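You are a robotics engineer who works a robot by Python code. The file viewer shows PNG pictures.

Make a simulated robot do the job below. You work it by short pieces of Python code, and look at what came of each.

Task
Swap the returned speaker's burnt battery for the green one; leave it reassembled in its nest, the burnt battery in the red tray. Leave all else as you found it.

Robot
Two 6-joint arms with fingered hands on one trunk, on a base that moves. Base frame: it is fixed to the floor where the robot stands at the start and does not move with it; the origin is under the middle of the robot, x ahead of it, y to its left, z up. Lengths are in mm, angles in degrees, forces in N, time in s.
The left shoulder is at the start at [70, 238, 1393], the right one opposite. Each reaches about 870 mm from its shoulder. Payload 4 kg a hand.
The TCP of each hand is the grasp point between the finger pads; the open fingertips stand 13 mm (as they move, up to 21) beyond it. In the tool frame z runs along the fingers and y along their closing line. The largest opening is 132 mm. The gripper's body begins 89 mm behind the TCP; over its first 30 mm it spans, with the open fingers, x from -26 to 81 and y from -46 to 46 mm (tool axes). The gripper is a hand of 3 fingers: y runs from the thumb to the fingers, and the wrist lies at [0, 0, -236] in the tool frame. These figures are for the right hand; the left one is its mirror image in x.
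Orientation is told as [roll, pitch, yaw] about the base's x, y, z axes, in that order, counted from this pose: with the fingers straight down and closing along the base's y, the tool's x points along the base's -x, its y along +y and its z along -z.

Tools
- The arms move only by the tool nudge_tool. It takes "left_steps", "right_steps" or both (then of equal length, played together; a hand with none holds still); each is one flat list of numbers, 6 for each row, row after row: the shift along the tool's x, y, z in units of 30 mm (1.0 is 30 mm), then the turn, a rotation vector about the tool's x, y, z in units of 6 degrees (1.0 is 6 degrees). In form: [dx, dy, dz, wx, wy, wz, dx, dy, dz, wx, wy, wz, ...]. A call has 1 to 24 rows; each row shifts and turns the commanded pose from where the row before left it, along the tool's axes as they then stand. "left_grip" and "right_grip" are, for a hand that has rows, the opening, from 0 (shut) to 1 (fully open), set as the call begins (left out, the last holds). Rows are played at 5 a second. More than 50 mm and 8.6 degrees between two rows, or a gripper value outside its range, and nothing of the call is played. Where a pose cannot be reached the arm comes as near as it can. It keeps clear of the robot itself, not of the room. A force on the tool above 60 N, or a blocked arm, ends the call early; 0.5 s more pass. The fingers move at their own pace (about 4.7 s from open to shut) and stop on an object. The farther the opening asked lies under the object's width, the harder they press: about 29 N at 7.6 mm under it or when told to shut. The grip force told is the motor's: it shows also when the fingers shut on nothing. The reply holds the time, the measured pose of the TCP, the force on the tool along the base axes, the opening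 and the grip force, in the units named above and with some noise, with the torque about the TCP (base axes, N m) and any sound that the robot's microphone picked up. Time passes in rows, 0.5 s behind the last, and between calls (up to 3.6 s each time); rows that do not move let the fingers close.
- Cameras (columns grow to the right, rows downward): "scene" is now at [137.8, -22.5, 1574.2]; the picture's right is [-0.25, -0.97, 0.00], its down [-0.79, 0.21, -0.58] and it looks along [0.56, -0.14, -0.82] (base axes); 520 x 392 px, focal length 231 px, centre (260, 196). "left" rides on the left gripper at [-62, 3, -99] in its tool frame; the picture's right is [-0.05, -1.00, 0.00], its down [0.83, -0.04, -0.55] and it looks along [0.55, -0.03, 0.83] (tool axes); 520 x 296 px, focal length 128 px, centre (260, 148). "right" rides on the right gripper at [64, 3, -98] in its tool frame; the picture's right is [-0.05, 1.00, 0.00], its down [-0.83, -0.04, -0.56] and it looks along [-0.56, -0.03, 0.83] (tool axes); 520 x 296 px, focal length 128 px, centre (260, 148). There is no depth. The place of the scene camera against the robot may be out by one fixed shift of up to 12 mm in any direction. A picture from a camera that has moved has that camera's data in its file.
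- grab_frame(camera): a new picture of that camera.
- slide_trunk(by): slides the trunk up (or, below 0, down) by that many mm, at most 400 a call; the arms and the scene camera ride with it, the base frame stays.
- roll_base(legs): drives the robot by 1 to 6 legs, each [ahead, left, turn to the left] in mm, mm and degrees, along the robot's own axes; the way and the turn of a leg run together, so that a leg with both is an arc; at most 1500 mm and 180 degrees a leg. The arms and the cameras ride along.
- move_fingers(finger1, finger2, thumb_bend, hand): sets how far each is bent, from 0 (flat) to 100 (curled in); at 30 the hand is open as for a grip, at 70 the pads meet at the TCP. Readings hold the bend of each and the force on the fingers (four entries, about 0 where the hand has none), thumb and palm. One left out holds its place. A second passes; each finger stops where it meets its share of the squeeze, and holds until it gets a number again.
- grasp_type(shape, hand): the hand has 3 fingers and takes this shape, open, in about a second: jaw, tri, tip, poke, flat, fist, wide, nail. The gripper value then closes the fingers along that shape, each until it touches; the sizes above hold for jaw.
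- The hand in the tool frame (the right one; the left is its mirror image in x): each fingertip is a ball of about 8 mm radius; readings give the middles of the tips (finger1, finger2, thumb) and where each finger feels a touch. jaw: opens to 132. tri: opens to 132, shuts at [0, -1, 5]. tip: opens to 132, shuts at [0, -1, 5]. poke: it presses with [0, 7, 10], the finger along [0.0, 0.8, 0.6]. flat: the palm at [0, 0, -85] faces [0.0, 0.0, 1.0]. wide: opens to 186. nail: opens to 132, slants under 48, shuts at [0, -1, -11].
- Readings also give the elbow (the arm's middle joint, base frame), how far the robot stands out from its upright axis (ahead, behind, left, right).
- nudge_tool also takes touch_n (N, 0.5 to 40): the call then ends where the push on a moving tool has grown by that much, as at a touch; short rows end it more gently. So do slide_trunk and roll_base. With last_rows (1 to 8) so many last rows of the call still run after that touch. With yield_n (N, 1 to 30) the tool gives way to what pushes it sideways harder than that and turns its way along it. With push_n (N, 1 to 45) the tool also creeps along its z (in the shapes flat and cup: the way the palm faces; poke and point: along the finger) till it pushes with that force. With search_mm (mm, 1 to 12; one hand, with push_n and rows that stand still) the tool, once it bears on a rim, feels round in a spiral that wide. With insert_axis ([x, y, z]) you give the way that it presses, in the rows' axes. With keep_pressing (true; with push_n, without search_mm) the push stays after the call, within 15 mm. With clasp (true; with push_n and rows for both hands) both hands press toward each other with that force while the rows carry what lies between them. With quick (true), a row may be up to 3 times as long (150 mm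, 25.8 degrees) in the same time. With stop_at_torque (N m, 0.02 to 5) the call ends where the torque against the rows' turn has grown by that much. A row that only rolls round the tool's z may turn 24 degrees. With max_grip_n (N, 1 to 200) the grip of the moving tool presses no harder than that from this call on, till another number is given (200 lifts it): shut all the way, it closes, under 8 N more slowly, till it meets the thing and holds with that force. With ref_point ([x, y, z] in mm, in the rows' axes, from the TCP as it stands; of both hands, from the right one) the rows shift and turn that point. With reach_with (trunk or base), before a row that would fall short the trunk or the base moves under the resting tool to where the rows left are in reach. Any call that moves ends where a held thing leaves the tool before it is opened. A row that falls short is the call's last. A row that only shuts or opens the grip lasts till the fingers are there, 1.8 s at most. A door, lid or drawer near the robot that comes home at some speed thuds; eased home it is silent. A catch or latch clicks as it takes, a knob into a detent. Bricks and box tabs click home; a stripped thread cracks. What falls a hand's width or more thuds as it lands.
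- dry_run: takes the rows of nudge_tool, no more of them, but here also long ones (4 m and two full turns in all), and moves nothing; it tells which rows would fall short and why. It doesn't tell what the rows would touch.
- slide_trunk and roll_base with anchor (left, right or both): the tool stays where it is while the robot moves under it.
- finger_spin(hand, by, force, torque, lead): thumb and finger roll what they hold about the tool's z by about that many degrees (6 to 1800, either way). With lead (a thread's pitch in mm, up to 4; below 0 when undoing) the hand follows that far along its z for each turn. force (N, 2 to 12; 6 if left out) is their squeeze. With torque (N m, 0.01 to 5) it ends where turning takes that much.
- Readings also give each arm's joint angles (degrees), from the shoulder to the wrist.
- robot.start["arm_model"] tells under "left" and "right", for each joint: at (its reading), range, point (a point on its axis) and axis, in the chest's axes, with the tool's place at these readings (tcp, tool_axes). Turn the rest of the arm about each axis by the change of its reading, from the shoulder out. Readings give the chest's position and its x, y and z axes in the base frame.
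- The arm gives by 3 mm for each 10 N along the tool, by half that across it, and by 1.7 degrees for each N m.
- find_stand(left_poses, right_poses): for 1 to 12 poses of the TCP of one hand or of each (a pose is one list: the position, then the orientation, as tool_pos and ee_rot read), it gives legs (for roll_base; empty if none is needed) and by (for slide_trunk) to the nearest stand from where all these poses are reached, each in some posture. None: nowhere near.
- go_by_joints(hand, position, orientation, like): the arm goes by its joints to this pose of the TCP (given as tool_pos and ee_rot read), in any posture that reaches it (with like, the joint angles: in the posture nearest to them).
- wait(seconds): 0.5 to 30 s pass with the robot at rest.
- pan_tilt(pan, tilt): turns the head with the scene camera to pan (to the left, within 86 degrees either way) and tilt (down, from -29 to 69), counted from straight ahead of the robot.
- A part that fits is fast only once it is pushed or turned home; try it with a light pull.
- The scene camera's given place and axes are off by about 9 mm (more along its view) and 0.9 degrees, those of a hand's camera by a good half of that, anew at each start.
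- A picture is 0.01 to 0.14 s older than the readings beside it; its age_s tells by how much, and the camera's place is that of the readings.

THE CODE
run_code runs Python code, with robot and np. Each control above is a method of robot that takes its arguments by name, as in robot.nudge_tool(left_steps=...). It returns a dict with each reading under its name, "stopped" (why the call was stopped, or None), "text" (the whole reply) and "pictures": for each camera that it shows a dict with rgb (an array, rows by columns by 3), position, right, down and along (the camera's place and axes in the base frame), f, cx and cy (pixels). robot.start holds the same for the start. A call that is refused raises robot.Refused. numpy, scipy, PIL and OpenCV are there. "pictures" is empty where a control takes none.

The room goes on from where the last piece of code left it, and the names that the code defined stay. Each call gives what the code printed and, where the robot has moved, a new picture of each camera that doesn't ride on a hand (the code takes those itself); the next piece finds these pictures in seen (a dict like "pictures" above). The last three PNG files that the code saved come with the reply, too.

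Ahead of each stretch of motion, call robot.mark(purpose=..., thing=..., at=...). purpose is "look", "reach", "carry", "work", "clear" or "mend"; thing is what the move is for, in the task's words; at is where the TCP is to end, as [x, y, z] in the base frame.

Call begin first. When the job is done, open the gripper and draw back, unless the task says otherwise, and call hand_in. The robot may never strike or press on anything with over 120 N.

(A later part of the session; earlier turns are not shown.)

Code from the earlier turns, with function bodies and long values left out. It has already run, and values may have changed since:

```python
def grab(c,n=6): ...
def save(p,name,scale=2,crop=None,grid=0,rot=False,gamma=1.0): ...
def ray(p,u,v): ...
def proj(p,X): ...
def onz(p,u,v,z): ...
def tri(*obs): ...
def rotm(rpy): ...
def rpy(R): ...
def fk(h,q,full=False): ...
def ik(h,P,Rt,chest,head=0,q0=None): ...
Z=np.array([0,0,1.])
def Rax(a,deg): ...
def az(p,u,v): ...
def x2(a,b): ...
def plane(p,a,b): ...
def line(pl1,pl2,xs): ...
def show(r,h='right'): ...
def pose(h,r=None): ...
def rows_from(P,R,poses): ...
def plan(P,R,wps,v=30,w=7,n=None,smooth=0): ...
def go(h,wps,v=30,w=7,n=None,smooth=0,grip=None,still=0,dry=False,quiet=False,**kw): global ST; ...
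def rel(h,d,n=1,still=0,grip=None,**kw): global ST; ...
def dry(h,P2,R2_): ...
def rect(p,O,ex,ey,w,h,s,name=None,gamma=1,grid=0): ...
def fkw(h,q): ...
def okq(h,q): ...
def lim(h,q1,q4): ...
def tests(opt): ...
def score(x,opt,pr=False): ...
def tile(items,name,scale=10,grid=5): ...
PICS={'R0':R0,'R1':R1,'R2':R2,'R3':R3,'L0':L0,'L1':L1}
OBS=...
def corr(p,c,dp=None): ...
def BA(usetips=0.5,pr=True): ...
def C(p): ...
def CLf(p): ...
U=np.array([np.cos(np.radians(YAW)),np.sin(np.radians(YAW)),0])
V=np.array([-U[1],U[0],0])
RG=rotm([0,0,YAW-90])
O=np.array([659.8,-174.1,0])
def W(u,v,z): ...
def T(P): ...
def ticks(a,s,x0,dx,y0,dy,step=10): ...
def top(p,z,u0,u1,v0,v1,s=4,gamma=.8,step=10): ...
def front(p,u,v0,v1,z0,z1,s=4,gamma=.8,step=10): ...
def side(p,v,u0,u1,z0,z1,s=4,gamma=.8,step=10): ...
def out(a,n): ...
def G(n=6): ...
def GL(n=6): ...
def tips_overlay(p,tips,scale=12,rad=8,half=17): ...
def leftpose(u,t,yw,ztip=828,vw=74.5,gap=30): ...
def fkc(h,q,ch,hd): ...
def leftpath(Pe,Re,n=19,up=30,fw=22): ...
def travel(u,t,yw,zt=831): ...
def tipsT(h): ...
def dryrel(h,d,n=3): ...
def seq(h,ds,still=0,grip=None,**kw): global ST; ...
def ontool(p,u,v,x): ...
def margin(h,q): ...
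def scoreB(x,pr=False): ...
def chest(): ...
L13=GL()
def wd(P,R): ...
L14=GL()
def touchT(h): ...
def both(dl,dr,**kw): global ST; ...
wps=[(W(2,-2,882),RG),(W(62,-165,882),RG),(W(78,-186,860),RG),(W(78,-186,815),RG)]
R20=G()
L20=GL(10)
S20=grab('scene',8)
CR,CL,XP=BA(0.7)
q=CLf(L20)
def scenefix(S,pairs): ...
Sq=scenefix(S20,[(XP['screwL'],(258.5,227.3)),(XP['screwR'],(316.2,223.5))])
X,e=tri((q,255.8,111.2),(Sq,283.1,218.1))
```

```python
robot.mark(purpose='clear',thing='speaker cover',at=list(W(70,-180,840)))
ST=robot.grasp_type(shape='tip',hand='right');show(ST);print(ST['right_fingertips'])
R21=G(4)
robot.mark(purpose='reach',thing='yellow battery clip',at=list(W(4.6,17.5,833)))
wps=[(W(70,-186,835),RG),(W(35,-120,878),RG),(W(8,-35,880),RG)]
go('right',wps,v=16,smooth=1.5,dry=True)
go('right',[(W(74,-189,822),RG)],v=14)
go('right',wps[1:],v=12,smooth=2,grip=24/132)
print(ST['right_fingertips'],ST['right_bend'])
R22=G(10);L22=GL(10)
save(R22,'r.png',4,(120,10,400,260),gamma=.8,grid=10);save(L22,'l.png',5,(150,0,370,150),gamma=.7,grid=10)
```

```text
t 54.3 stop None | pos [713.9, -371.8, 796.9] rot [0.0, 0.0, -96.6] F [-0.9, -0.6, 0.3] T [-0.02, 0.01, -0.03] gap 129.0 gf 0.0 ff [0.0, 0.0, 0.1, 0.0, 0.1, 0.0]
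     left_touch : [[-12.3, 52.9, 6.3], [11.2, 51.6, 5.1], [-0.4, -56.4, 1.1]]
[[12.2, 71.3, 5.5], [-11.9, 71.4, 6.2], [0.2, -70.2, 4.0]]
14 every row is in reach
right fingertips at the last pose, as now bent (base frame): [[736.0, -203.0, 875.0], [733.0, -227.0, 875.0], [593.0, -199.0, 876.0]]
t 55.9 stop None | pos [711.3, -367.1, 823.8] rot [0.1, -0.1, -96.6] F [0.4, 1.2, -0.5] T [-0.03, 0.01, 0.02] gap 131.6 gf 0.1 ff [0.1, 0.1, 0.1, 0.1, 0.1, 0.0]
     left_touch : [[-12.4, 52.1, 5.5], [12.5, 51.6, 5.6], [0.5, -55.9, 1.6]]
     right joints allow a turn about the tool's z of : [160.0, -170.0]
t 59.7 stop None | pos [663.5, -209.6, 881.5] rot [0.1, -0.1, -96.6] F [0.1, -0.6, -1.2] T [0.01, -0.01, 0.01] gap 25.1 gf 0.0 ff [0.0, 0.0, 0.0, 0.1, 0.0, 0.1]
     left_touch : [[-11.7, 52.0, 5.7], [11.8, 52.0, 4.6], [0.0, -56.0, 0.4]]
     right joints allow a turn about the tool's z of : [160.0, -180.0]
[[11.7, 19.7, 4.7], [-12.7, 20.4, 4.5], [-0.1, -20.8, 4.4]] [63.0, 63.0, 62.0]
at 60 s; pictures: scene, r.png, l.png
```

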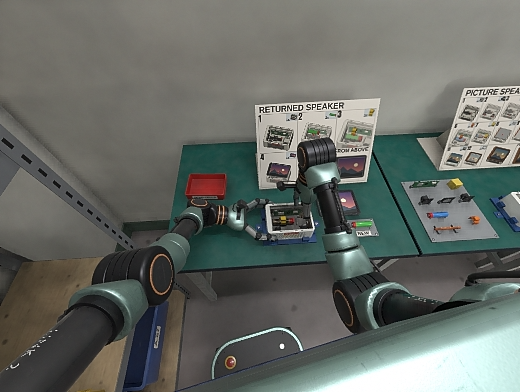

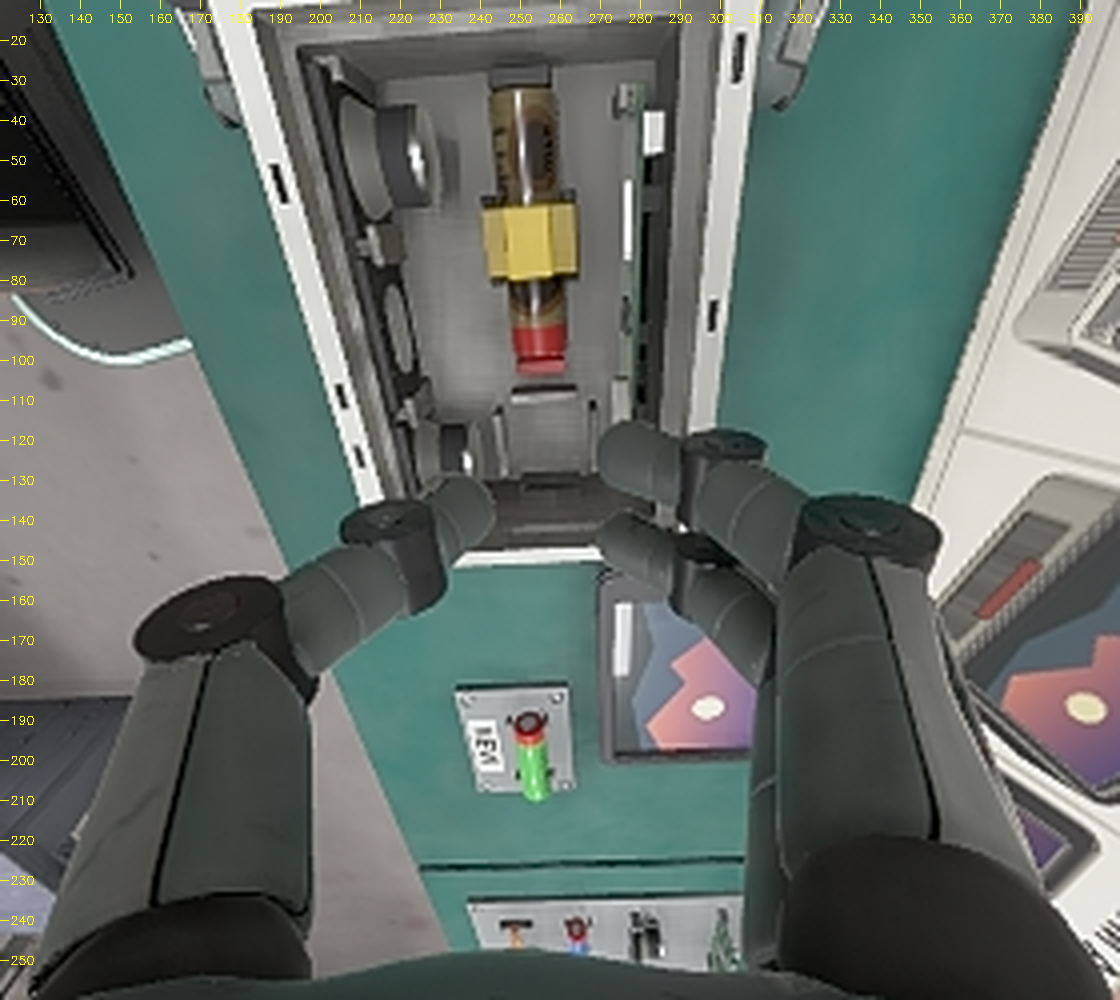

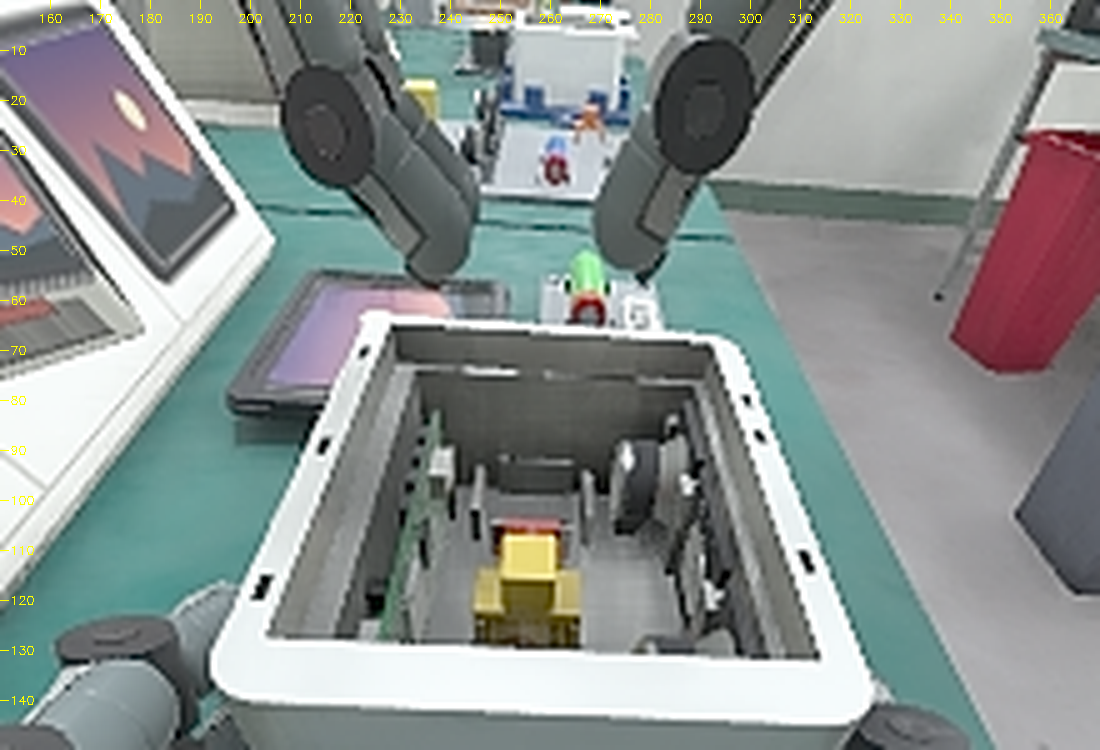

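```python
save(R22,'r.png',9,(185,5,310,135),gamma=.7,grid=5)
save(L22,'l.png',12,(205,62,315,137),gamma=.7,grid=5)
qr,ql=C(R22),CLf(L22)
P,R=R22['tool']
def tl(X): return R.T@(X-P)
for n,a,b in [('f1 dist',(300.8,120.8),(214.5,26.5)),('th dist',(216.3,139.6),(291.5,22.3))]:
    X,e=tri((qr,*a),(ql,*b));print(n,tl(X),e)
for x in (20,22):
    print('f1 mid',ontool(qr,337.5,140.3,x),ontool(qr,355.3,144.5,x),'f1 dist',ontool(qr,300.8,120.8,x),ontool(qr,311.8,123,x))
    print('th mid',ontool(qr,172,163.5,x-12),ontool(qr,153.6,169,x-12),'th dist',ontool(qr,216.3,139.6,x-12),ontool(qr,205,143,x-12))
out(tips_overlay(R22,[(0,-21,4.3),(12,20,4.8),(-12,20,4.8)]),'a.png')
print(T(qr['position']),T(ql['position']))
```

```text
f1 dist [ 19.5  35.1 -11.7] [array([ 1. , -0.2]), array([0.8, 0.2])]
th dist [  9.3 -31.6 -16.5] [array([-0.7,  0.1]), array([-0.6,  0.2])]
f1 mid [ 20.   46.  -42.8] [ 20.   52.6 -47.7] f1 dist [ 20.  34. -13.] [ 20.   40.4 -18. ]
th mid [  8.  -51.9 -42.2] [  8.  -60.5 -46.7] th dist [  8.  -32.1 -14.1] [  8.  -39.6 -18.7]
f1 mid [ 22.   43.8 -46. ] [ 22.   50.  -50.6] f1 dist [ 22.   32.5 -17.9] [ 22.   38.6 -22.6]
th mid [ 10.  -49.6 -44.7] [ 10.  -57.8 -49. ] th dist [ 10.  -30.5 -17.7] [ 10.  -37.8 -22.1]
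[ 13.3  22.5 984.5] [  2.8 135.7 920.4]
at 60 s; pictures: r.png, l.png, a.png
```

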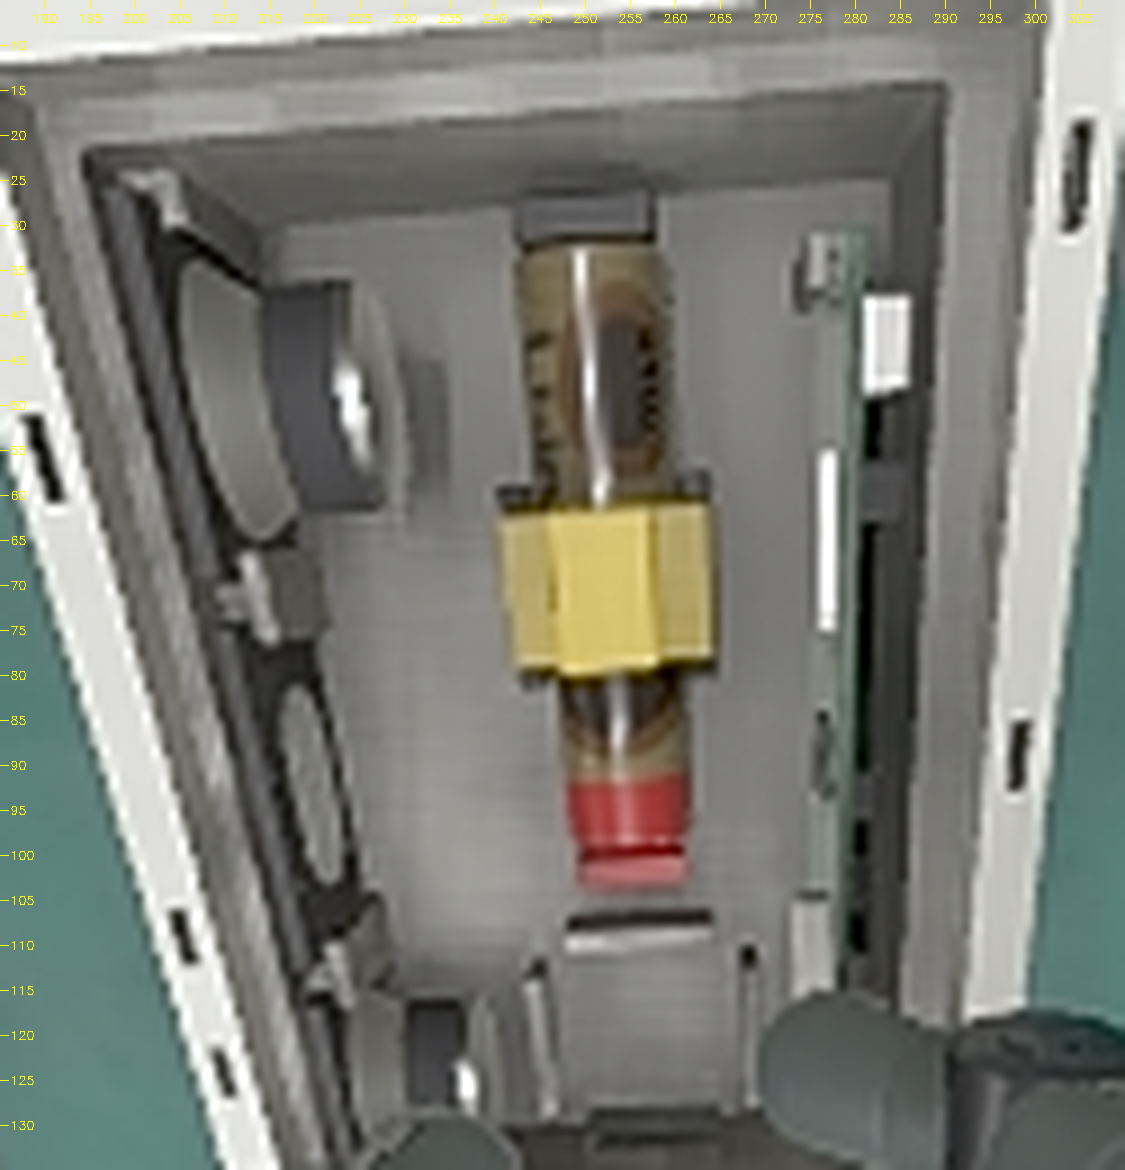

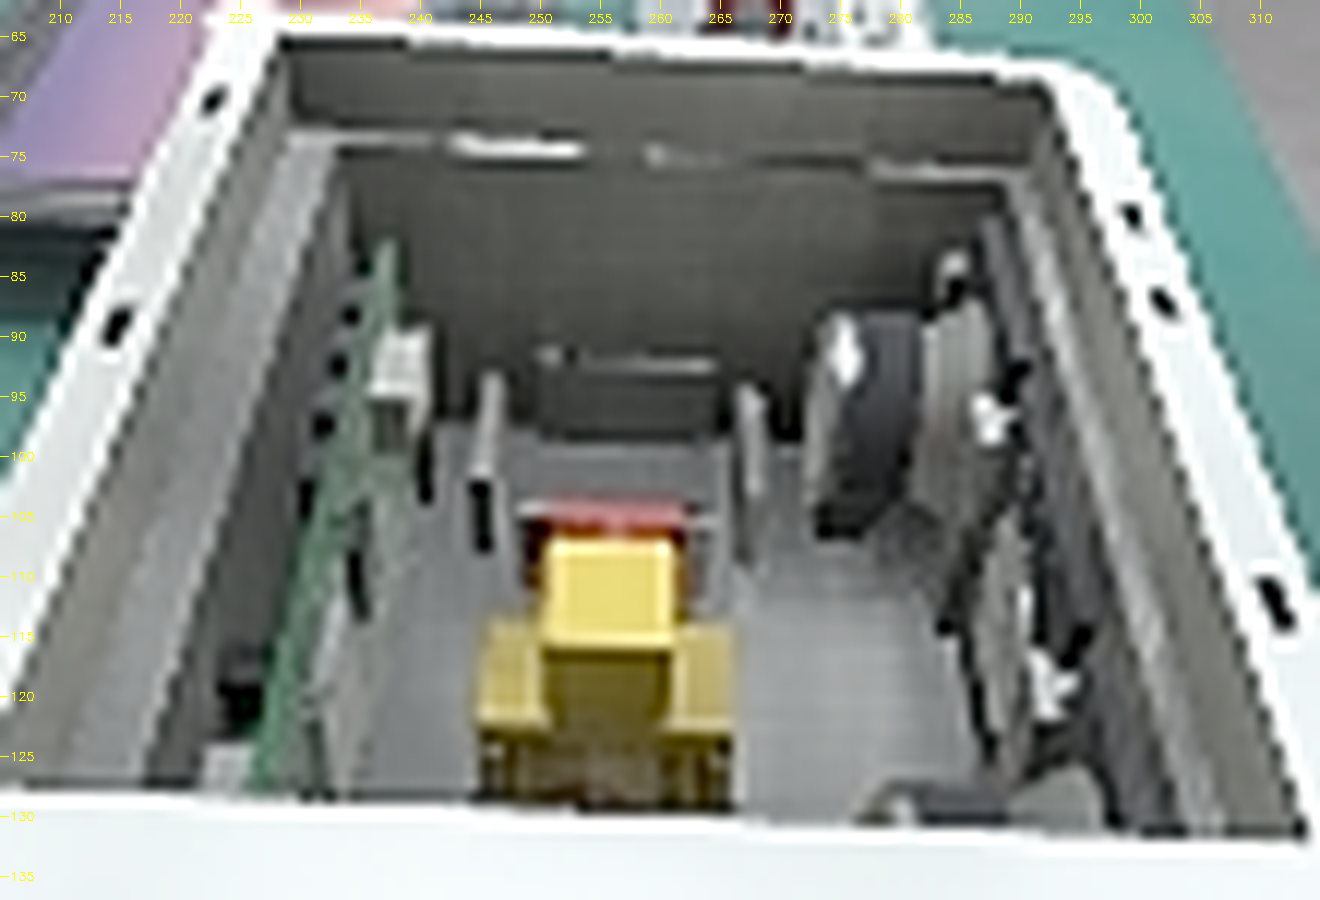

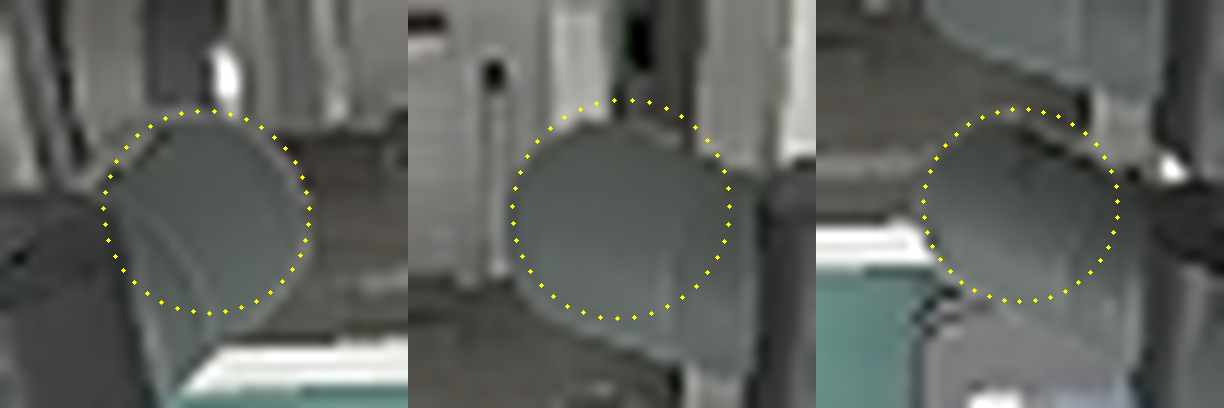

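```python
for n,a,b in [('holeFL',(304.8,24.5),(202.5,117.4)),('holeFM',(298.1,88.8),(214.7,89.3)),('holeNL',(189.7,55.8),(311,112.3)),('holeN2',(205.3,109),(301.9,87.2)),('holeN3',(209.8,124.2),(299.2,80)),
('hLN',(245.8,61.6),(261.2,115.9)),('hLF',(257.3,61.2),(250.1,115.8)),('hRN',(247.2,80),(261,106.7)),('hRF',(258,79.7),(250.8,106.7)),
('sLN',(240.7,62.3),(266.2,123.2)),('sLF',(264,60.7),(244.8,122.3)),('sRN',(242.6,79.3),(266,114)),('red',(255.2,101.8),(256,105)),('conn',(273,105.3),(240.5,95.2)),('drvR',(233,123),(278,88.5)),('post2',(222,113),(287.3,96.7)),('post1',(213,71.5),(292.3,119)),('fence',(244.5,114),(267.6,103)),('usb',(276.8,75),(233,113))]:
    X,e=tri((qr,*a),(ql,*b));print(n,T(X),e)
def lineT(a,b):
    p1,p2=plane(qr,*a),plane(ql,*b)
    return [T(np.linalg.solve(np.array([p1[0],p2[0],V]),[p1[1],p2[1],V@O+v])) for v in (-20,30)]
print('rim far',lineT(((301,10),(291.7,115)),((227.3,66),(205.5,122))))
print('ledge far',lineT(((290.2,20),(285,115)),((232.7,74.3),(216.8,127))))
print('rim near',lineT(((186,30),(213.3,130)),((292,69),(314,131))))
print('ledge near',lineT(((194,22),(219,130)),((289,78),(304,131))))
print('pcb top',lineT(((280,35),(278,103)),((237.2,82),(226.7,127))))
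out(np.vstack([top(qr,806,-55,55,-75,75,6),top(qr,843.5,-55,55,-75,75,6)]),'a.png')
```

```text
holeFL [ 51.2  46.4 843.6] [array([ 0.4, -0.2]), array([0.4, 0. ])]
holeFM [ 51.2  -1.3 843.7] [array([ 0.4, -0.1]), array([0.4, 0.1])]
holeNL [-49.5  31.1 843.7] [array([-0.4, -0.1]), array([-0.3,  0.1])]
holeN2 [-49.1 -16.4 844.2] [array([-0.2,  0. ]), array([-0.2,  0.1])]
holeN3 [-48.8 -34.2 844.4] [array([-0.2,  0. ]), array([-0.2,  0. ])]
hLN [ -1.   24.2 830.7] [array([-0.3,  0. ]), array([-0.3,  0. ])]
hLF [ 10.8  24.  829.9] [array([-0., -0.]), array([0., 0.])]
hRN [ -1.   8. 831.] [array([ 0.1, -0. ]), array([ 0.1, -0. ])]
hRF [ 10.7   7.6 830. ] [array([ 0.2, -0. ]), array([ 0.2, -0. ])]
sLN [ -7.4  24.  820.5] [array([-0.3,  0. ]), array([-0.2,  0. ])]
sLF [ 17.4  24.1 820.3] [array([-0.4,  0.1]), array([-0.3,  0. ])]
sRN [ -7.4   8.  821. ] [array([-0.2,  0. ]), array([-0.2,  0. ])]
red [  5.2 -18.9 814.5] [array([ 0.2, -0. ]), array([ 0.2, -0. ])]
conn [ 26.6 -21.3 826.4] [array([-0.3,  0. ]), array([-0.2, -0. ])]
drvR [-24.9 -40.7 828.3] [array([ 0.2, -0. ]), array([ 0.2, -0. ])]
post2 [-37.6 -28.2 824. ] [array([ 0.2, -0. ]), array([ 0.2, -0. ])]
post1 [-38.2  17.4 823. ] [array([-0.2, -0. ]), array([-0.2,  0. ])]
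fence [-11.8 -36.8 806.8] [array([-0.,  0.]), array([-0.,  0.])]
usb [ 31.8  10.3 821.8] [array([ 0.4, -0.1]), array([0.3, 0. ])]
rim far [array([ 45.7, -20. , 847.8]), array([ 46.1,  30. , 846.2])]
ledge far [array([ 40.4, -20. , 836. ]), array([ 40.5,  30. , 834.8])]
rim near [array([-48.7, -20. , 838.6]), array([-46.2,  30. , 843.6])]
ledge near [array([-44.8, -20. , 829. ]), array([-40.3,  30. , 838.3])]
pcb top [array([ 31.9, -20. , 834.9]), array([ 32.6,  30. , 831.3])]
at 60 s; pictures: a.png
```

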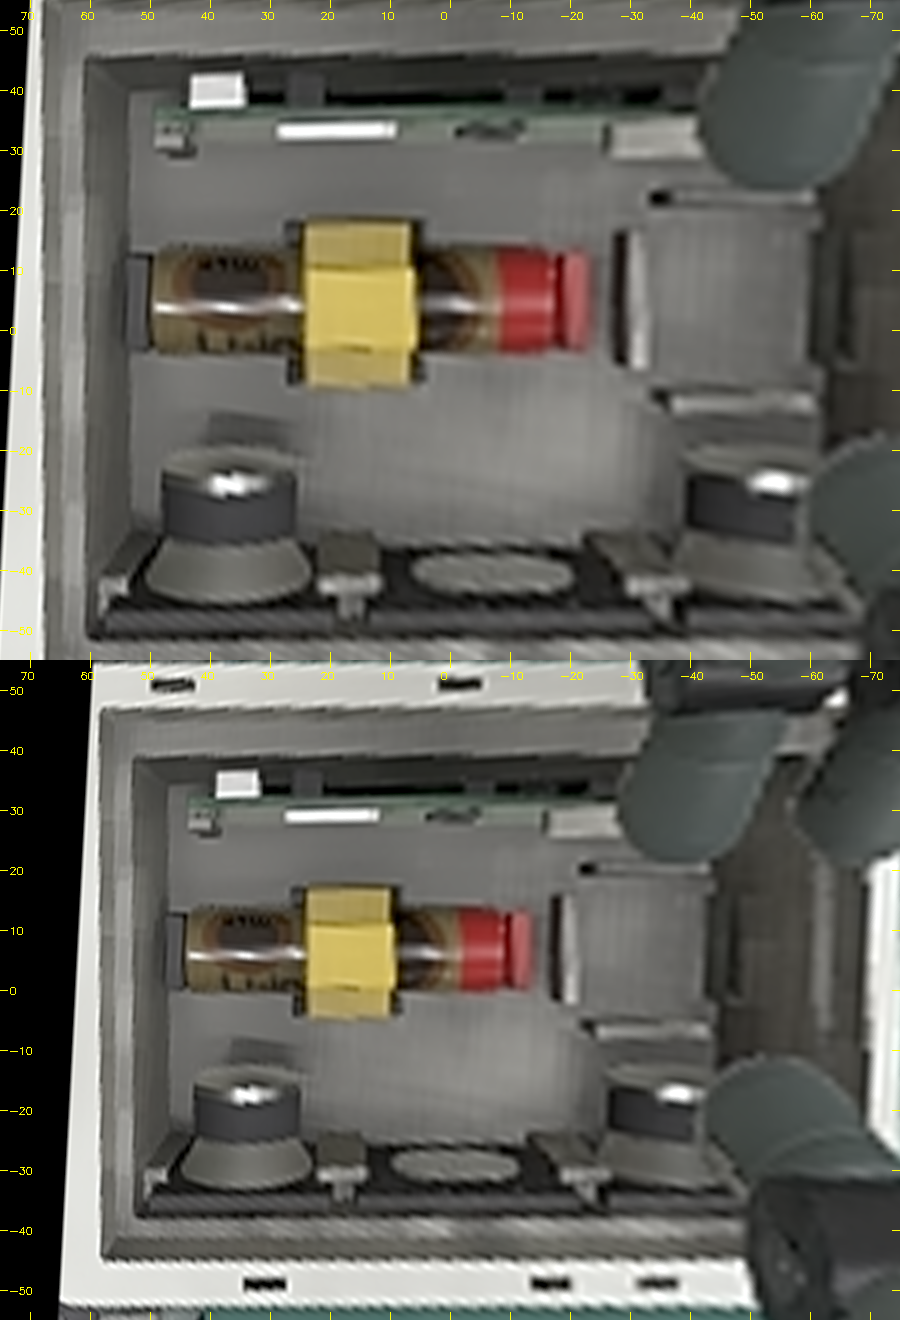

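```python
for t in (0,2,3,4):
    Rt=Rax(U,t)@RG
    print(t,ik('right',W(5,16,833),Rt,*chest()),ik('right',W(5,16,855),Rt,*chest()))
    go('right',[(W(5,16,856),Rt),(W(5,16,833),Rt)],v=10,dry=True)
```

```text
0 (array([  12.2,   -9.1,    0. ,   92.3,   -9.2, -104.6,   10.4]), 0.0) (array([  13. ,   -9.6,    0. ,   95.3,   -9.8, -108.3,    9.9]), 0.0)
8 every row is in reach
right fingertips at the last pose, as now bent (base frame): [[688.0, -150.0, 827.0], [686.0, -174.0, 827.0], [646.0, -157.0, 828.0]]
2 (array([  11.9,   -7.8,    0. ,   92.8,   -5.8, -104.5,   10.9]), 0.0) (array([  12.7,   -8.2,    0. ,   95.8,   -6.4, -108.3,   10.6]), 0.0)
8 every row is in reach
right fingertips at the last pose, as now bent (base frame): [[688.0, -150.0, 827.0], [686.0, -173.0, 826.0], [646.0, -157.0, 828.0]]
3 (array([  11.8,   -7.1,    0. ,   93.1,   -4.2, -104.4,   11.2]), 0.0) (array([  12.6,   -7.5,    0. ,   96.1,   -4.6, -108.2,   11. ]), 0.0)
8 every row is in reach
right fingertips at the last pose, as now bent (base frame): [[688.0, -150.0, 827.0], [686.0, -173.0, 826.0], [646.0, -157.0, 828.0]]
4 (array([  11.6,   -6.5,    0. ,   93.3,   -2.5, -104.3,   11.4]), 0.0) (array([  12.4,   -6.8,    0. ,   96.3,   -2.8, -108.1,   11.3]), 0.0)
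8 every row is in reach
right fingertips at the last pose, as now bent (base frame): [[688.0, -149.0, 827.0], [686.0, -173.0, 826.0], [646.0, -157.0, 828.0]]
at 60 s; pictures: scene
```

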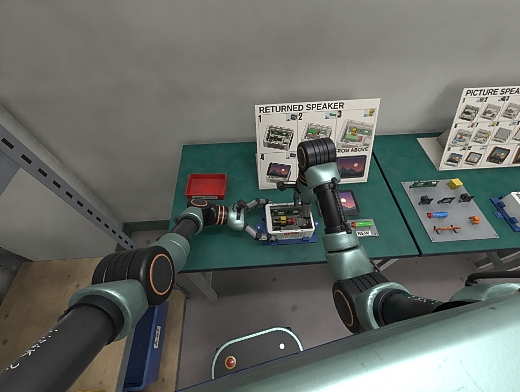

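```python
go('right',[(W(5,10,860),RG),(W(4.5,16,846),RG)],v=14,smooth=1,grip=17/132)
print(T(pose('right')[0]),tipsT('right'))
R23=G(8);L23=GL(8)
save(R23,'r.png',6,(175,40,345,200),gamma=.7,grid=10);save(L23,'l.png',8,(185,35,335,140),gamma=.7,grid=10)
```

```text
t 61.1 stop None | pos [667.0, -158.5, 843.3] rot [0.0, 0.3, -96.7] F [-0.5, -0.1, 0.5] T [0.0, -0.01, -0.01] gap 16.0 gf 0.0 ff [0.0, 0.0, 0.1, 0.1, 0.0, 0.0]
     left_touch : [[-12.1, 51.9, 6.4], [12.1, 51.8, 5.2], [0.4, -56.6, 1.0]]
     right joints allow a turn about the tool's z of : [160.0, -180.0]
[  5.4  16.3 843.3] [[ 21.5  28.7 837.3]
 [ 21.5   4.6 838.3]
 [-12.3  15.9 839.1]]
at 61 s; pictures: scene, r.png, l.png
```

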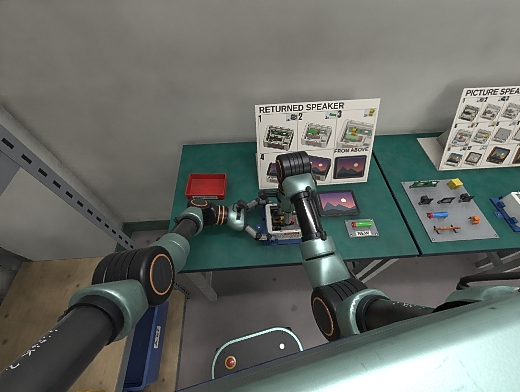

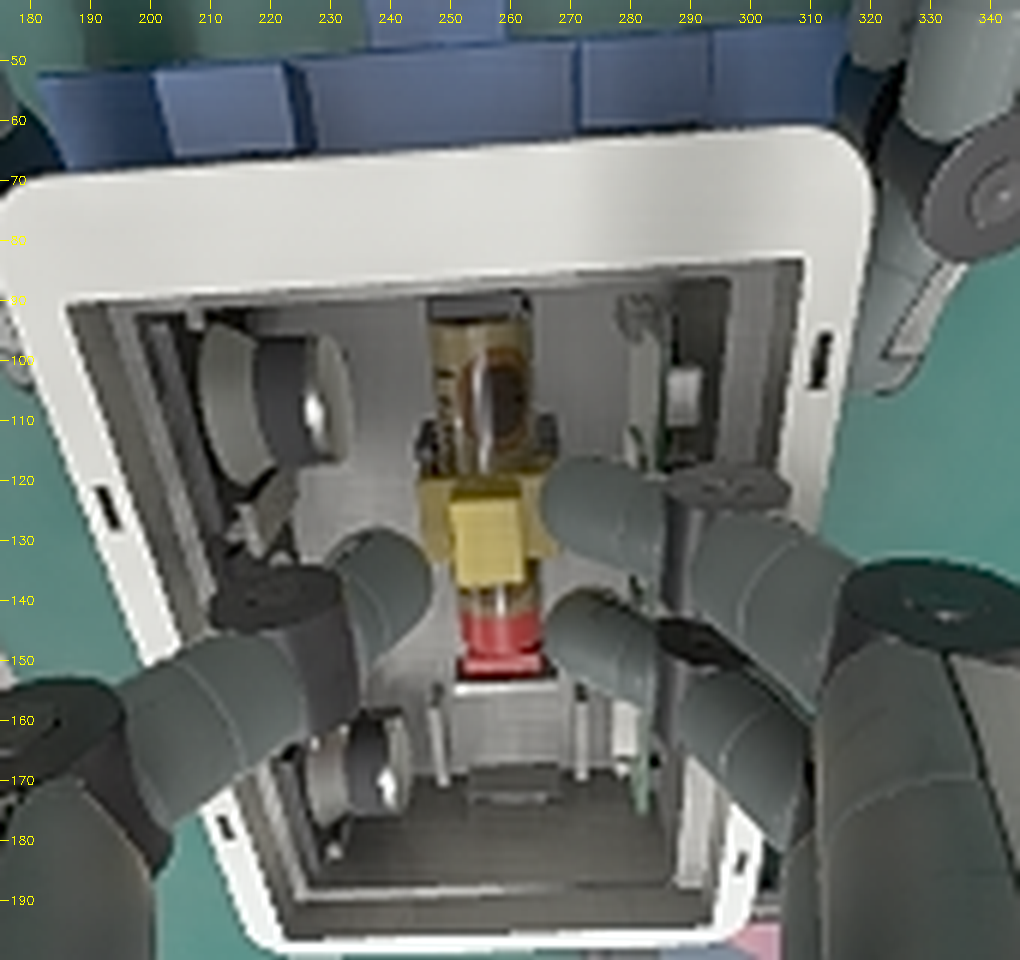

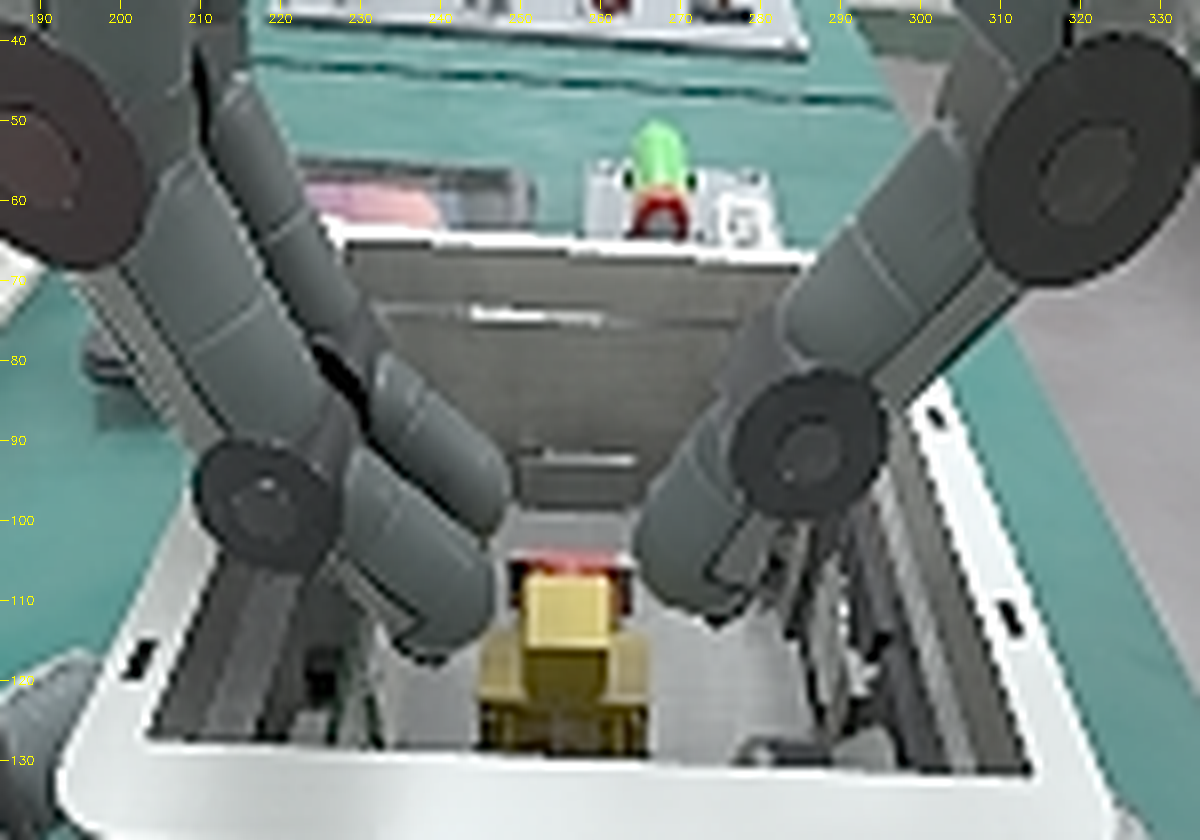

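```python
seq('right',[-2.6*Z-0.15*U]*4,touch_n=2.5);print(T(pose('right')[0]),touchT('right'))
R24=G(4)
seq('right',[0*Z]*2,still=2,grip=0.0,max_grip_n=25);print(T(pose('right')[0]),touchT('right'),tipsT('right'))
CLIP_SEAT=pose('right')
R25=G(8);L25=GL(8)
save(R25,'r.png',8,(195,70,325,190),gamma=.7,grid=10);save(L25,'l.png',8,(185,35,335,140),gamma=.7,grid=10)
```

```text
t 62.4 stop None | pos [667.3, -159.2, 834.9] rot [-0.2, 0.4, -96.6] F [-1.0, 0.1, -0.4] T [0.02, 0.0, -0.02] gap 16.0 gf 0.1 ff [0.1, 0.0, 0.1, 0.0, 0.0, 0.0]
     left_touch : [[-12.2, 51.8, 6.8], [11.9, 51.9, 4.5], [0.7, -56.1, 0.7]]
     right joints allow a turn about the tool's z of : [160.0, -180.0]
[  5.7  15.7 834.9] []
t 64.0 stop None | pos [666.8, -159.4, 834.5] rot [-0.1, 0.5, -96.7] F [-1.9, -0.1, 0.3] T [-0.02, 0.01, -0.05] gap 6.8 gf 24.9 ff [12.8, 10.3, 0.1, 0.0, 21.9, 0.0]
     left_mean force : [0.19, 1.1, 0.73]
     left_touch : [[-11.4, 52.2, 5.6], [12.1, 52.8, 5.1], [0.1, -55.3, 0.5]]
     right_mean force : [-0.52, -0.21, 0.11]
     right_touch : [[9.2, 6.8, 4.9], [-5.9, 7.0, 5.7], [0.3, -4.7, 5.5]]
     right joints allow a turn about the tool's z of : [160.0, -180.0]
[  5.3  15.4 834.5] [array([ 12.1,  24.6, 829.7]), array([ 12.2,   9.5, 828.7]), array([  0.6,  15.8, 829. ])] [[ 16.9  27.5 829.7]
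 [ 14.6   3.3 830.6]
 [ -4.8  15.4 831.2]]
at 64 s; pictures: scene, r.png, l.png
```

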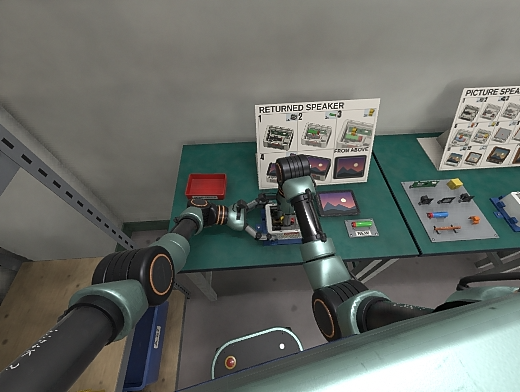

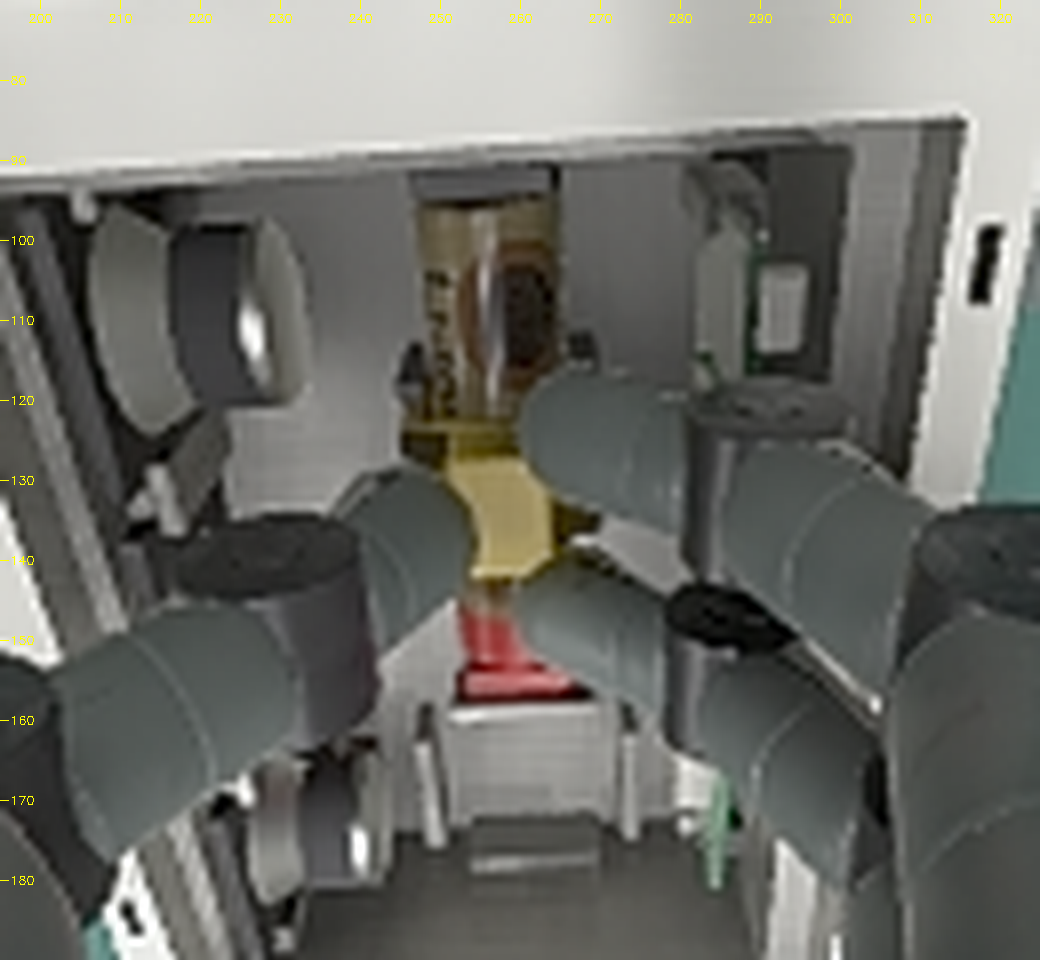

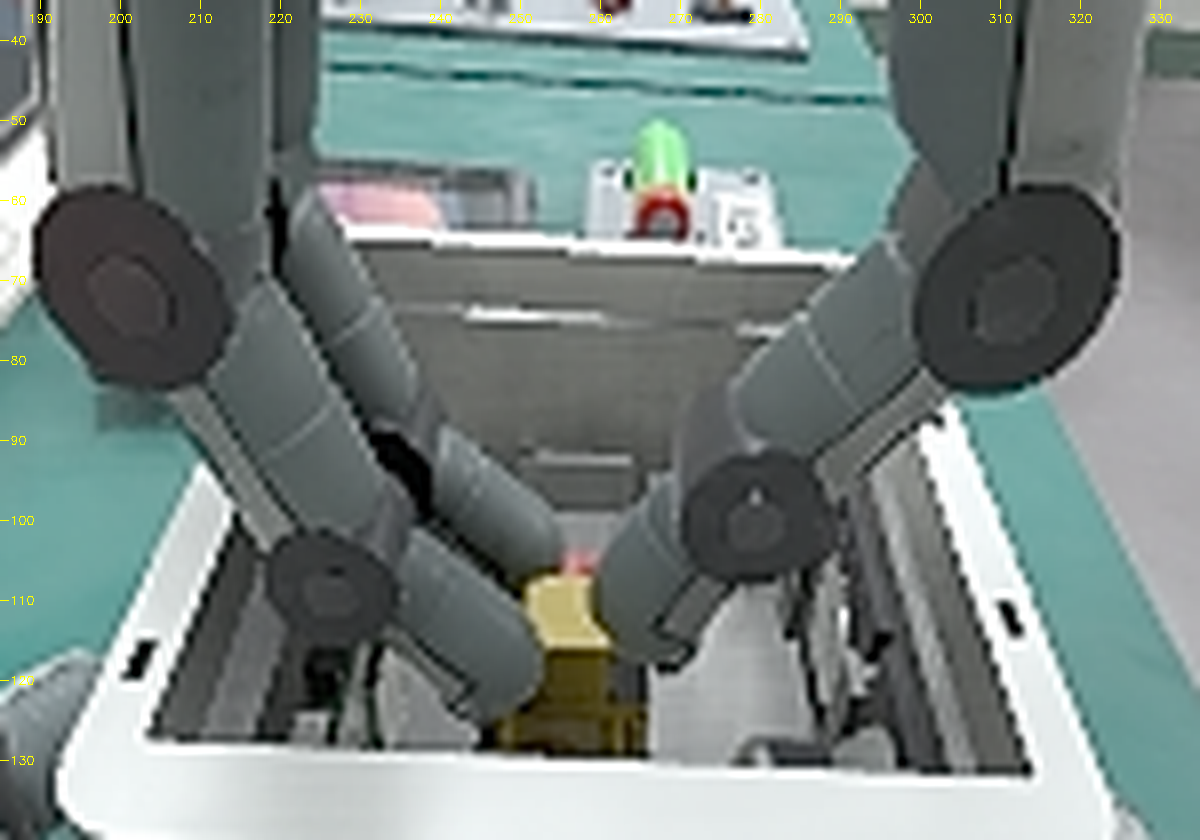

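```python
robot.mark(purpose='mend',thing='yellow battery clip',at=list(W(5.5,16.3,832.5)))
seq('right',[0*Z,0*Z,-2.2*Z+0.8*V],grip=14/132);print(T(pose('right')[0]))
both([-1.2*V-0.5*Z+0.3*U]*3+[0*Z]*2,[0*Z]*5,right_grip=0.0,max_grip_n=28);print(T(pose('right')[0]),touchT('right'),tipsT('right'),ST['left_joint angles'])
CLIP_SEAT=pose('right');R25=G(8);L25=GL(8)
robot.mark(purpose='work',thing='yellow battery clip',at=list(W(5.5,16.3,842)))
both([-0.4*Z+0.2*U]*4+[0*Z]*2,[2*Z]*4);print(T(pose('right')[0]),touchT('right'),tipsT('right'))
R26=G(8);L26=GL(8)
tile([(R25,(220,85,295,170),8),(R26,(220,85,295,170),8)],'r.png',grid=10);tile([(L25,(215,70,300,140),8),(L26,(215,70,300,140),8)],'l.png',grid=10)
```

```text
t 65.5 stop None | pos [667.3, -157.6, 833.3] rot [-0.1, 0.4, -96.7] F [0.4, -1.0, 0.8] T [0.02, -0.04, 0.0] gap 14.0 gf 0.1 ff [0.0, 1.0, 0.1, 0.1, 0.3, 0.0]
     left_touch : [[-12.4, 51.8, 6.2], [12.7, 52.1, 4.9], [0.6, -55.9, 1.4]]
     right_touch : [None, [-8.2, 9.7, 9.5], None]
     right joints allow a turn about the tool's z of : [160.0, -180.0]
[  5.6  17.3 833.3]
t 66.7 stop None | pos [669.1, -118.0, 824.7] rot [-0.1, -71.2, -96.3] F [-0.5, 5.5, 5.7] T [0.01, -0.05, -0.02] gap 99.5 gf 27.9 ff [12.6, 13.6, 0.0, 0.1, 27.1, 0.0]
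     left_mean force : [0.36, 5.75, 4.84]
     left_touch : [[-12.2, 52.2, 5.8], [11.9, 51.6, 5.4], [-0.1, -56.1, 1.1]]
     right_mean force : [1.09, -1.02, 1.53]
     right_touch : [[6.8, 12.9, 15.5], [-8.6, 8.0, 4.7], [0.8, -8.0, 8.4]]
     left joints allow a turn about the tool's z of : [0.0, 0.0]
     right joints allow a turn about the tool's z of : [160.0, -180.0]
     heard : pop
t 66.7 stop None | pos [666.5, -157.5, 834.2] rot [0.3, 0.3, -96.5] F [1.1, -1.4, 1.0] T [0.0, -0.03, -0.03] gap 8.9 gf 28.1 ff [14.0, 13.9, 0.0, 0.0, 24.9, 0.1]
     left_mean force : [0.36, 5.75, 4.84]
     left_touch : [[-12.2, 52.2, 5.8], [11.9, 51.6, 5.4], [-0.1, -56.1, 1.1]]
     right_mean force : [1.09, -1.02, 1.53]
     right_touch : [[6.8, 12.9, 15.5], [-8.6, 8.0, 4.7], [0.8, -8.0, 8.4]]
     left joints allow a turn about the tool's z of : [0.0, 0.0]
     right joints allow a turn about the tool's z of : [160.0, -180.0]
     heard : pop
[  4.7  17.3 834.2] [array([ 17.7,  24.2, 818.8]), array([ 12.8,   8.7, 829.5]), array([ -3.2,  18.1, 825.8])] [[ 18.8  28.7 828.3]
 [ 16.    5.7 830.6]
 [ -6.7  17.1 830.5]] [41.4, -14.8, 0.0, 11.5, 64.8, -73.4, -32.5]
t 68.6 stop None | pos [669.5, -118.2, 824.6] rot [-0.1, -70.9, -96.4] F [-0.9, 7.3, 6.3] T [0.0, 0.01, 0.0] gap 99.2 gf 27.8 ff [12.5, 13.8, 0.1, 0.0, 26.9, 0.0]
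     left_mean force : [-0.45, 6.1, 6.79]
     left_touch : [[-12.2, 52.1, 5.7], [12.1, 51.1, 5.1], [-0.4, -55.7, -0.6]]
     right_mean force : [-0.05, -0.07, -0.26]
     right_touch : [[7.3, 11.8, 15.4], [-8.7, 7.2, 4.6], [-0.8, -5.9, 5.3]]
     left joints allow a turn about the tool's z of : [140.0, -200.0]
     right joints allow a turn about the tool's z of : [160.0, -180.0]
t 68.6 stop None | pos [665.8, -159.3, 840.2] rot [0.2, 0.3, -96.5] F [0.3, 0.7, -0.4] T [0.01, -0.02, -0.03] gap 8.4 gf 19.6 ff [9.4, 9.3, 0.1, 0.0, 19.0, 0.0]
     left_mean force : [-0.45, 6.1, 6.79]
     left_touch : [[-12.2, 52.1, 5.7], [12.1, 51.1, 5.1], [-0.4, -55.7, -0.6]]
     right_mean force : [-0.05, -0.07, -0.26]
     right_touch : [[7.3, 11.8, 15.4], [-8.7, 7.2, 4.6], [-0.8, -5.9, 5.3]]
     left joints allow a turn about the tool's z of : [140.0, -200.0]
     right joints allow a turn about the tool's z of : [160.0, -180.0]
[  4.3  15.4 840.2] [array([ 16.1,  22.8, 824.9]), array([ 11.5,   6.7, 835.6]), array([ -1.6,  14.6, 834.9])] [[ 16.7  27.4 834.2]
 [ 15.5   3.8 836.6]
 [ -7.2  15.2 836.6]]
at 69 s; pictures: scene, r.png, l.png
```

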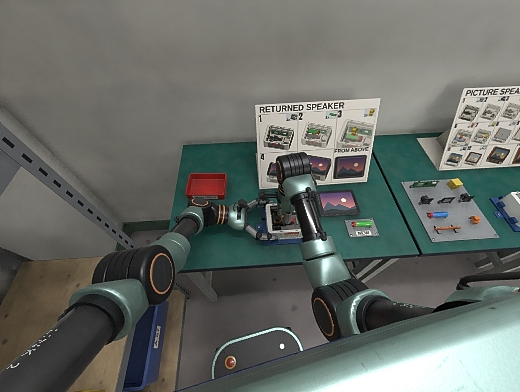

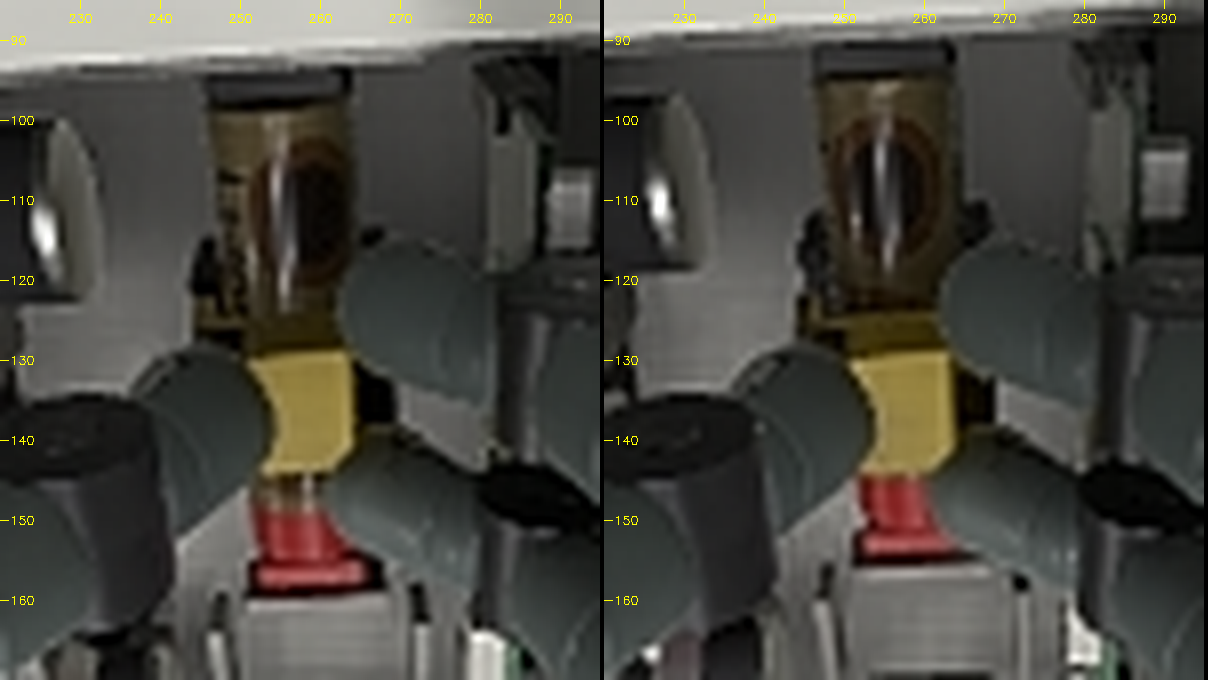

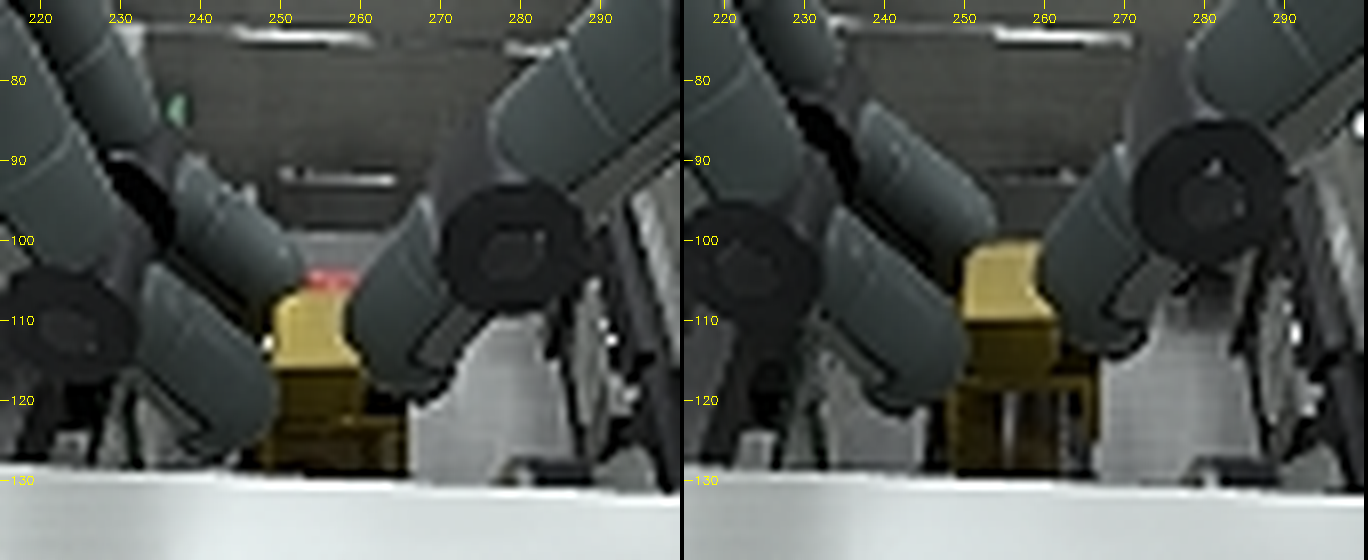

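```python
robot.mark(purpose='carry',thing='yellow battery clip',at=list(W(-35,-150,812)))
Rn=pose('right')[1]
go('right',[(W(4.3,15.4,860),Rn),(W(3,5,880),Rn),(W(0,-25,886),Rn)],v=8,smooth=1);print(touchT('right'))
R27=G(10);L27=GL(10)
save(R27,'r.png',7,(185,10,315,160),gamma=.7,grid=5);save(L27,'l.png',8,(195,10,325,140),gamma=.7,grid=5)
```

```text
t 72.0 stop None | pos [657.6, -198.5, 886.5] rot [0.0, 0.4, -96.5] F [-0.1, -0.1, 0.1] T [-0.03, 0.01, 0.01] gap 8.5 gf 19.8 ff [10.1, 8.9, 0.0, 0.0, 19.3, 0.0]
     left_touch : [[-11.7, 52.0, 6.2], [12.4, 52.5, 4.9], [-0.5, -55.9, 1.0]]
     right_touch : [[6.5, 12.2, 15.3], [-8.6, 6.9, 4.2], [0.3, -5.9, 4.7]]
     right joints allow a turn about the tool's z of : [160.0, -180.0]
[array([ 12.8, -17.9, 871.2]), array([  7.5, -33. , 882.2]), array([ -5.3, -24.2, 881.8])]
at 72 s; pictures: scene, r.png, l.png
```

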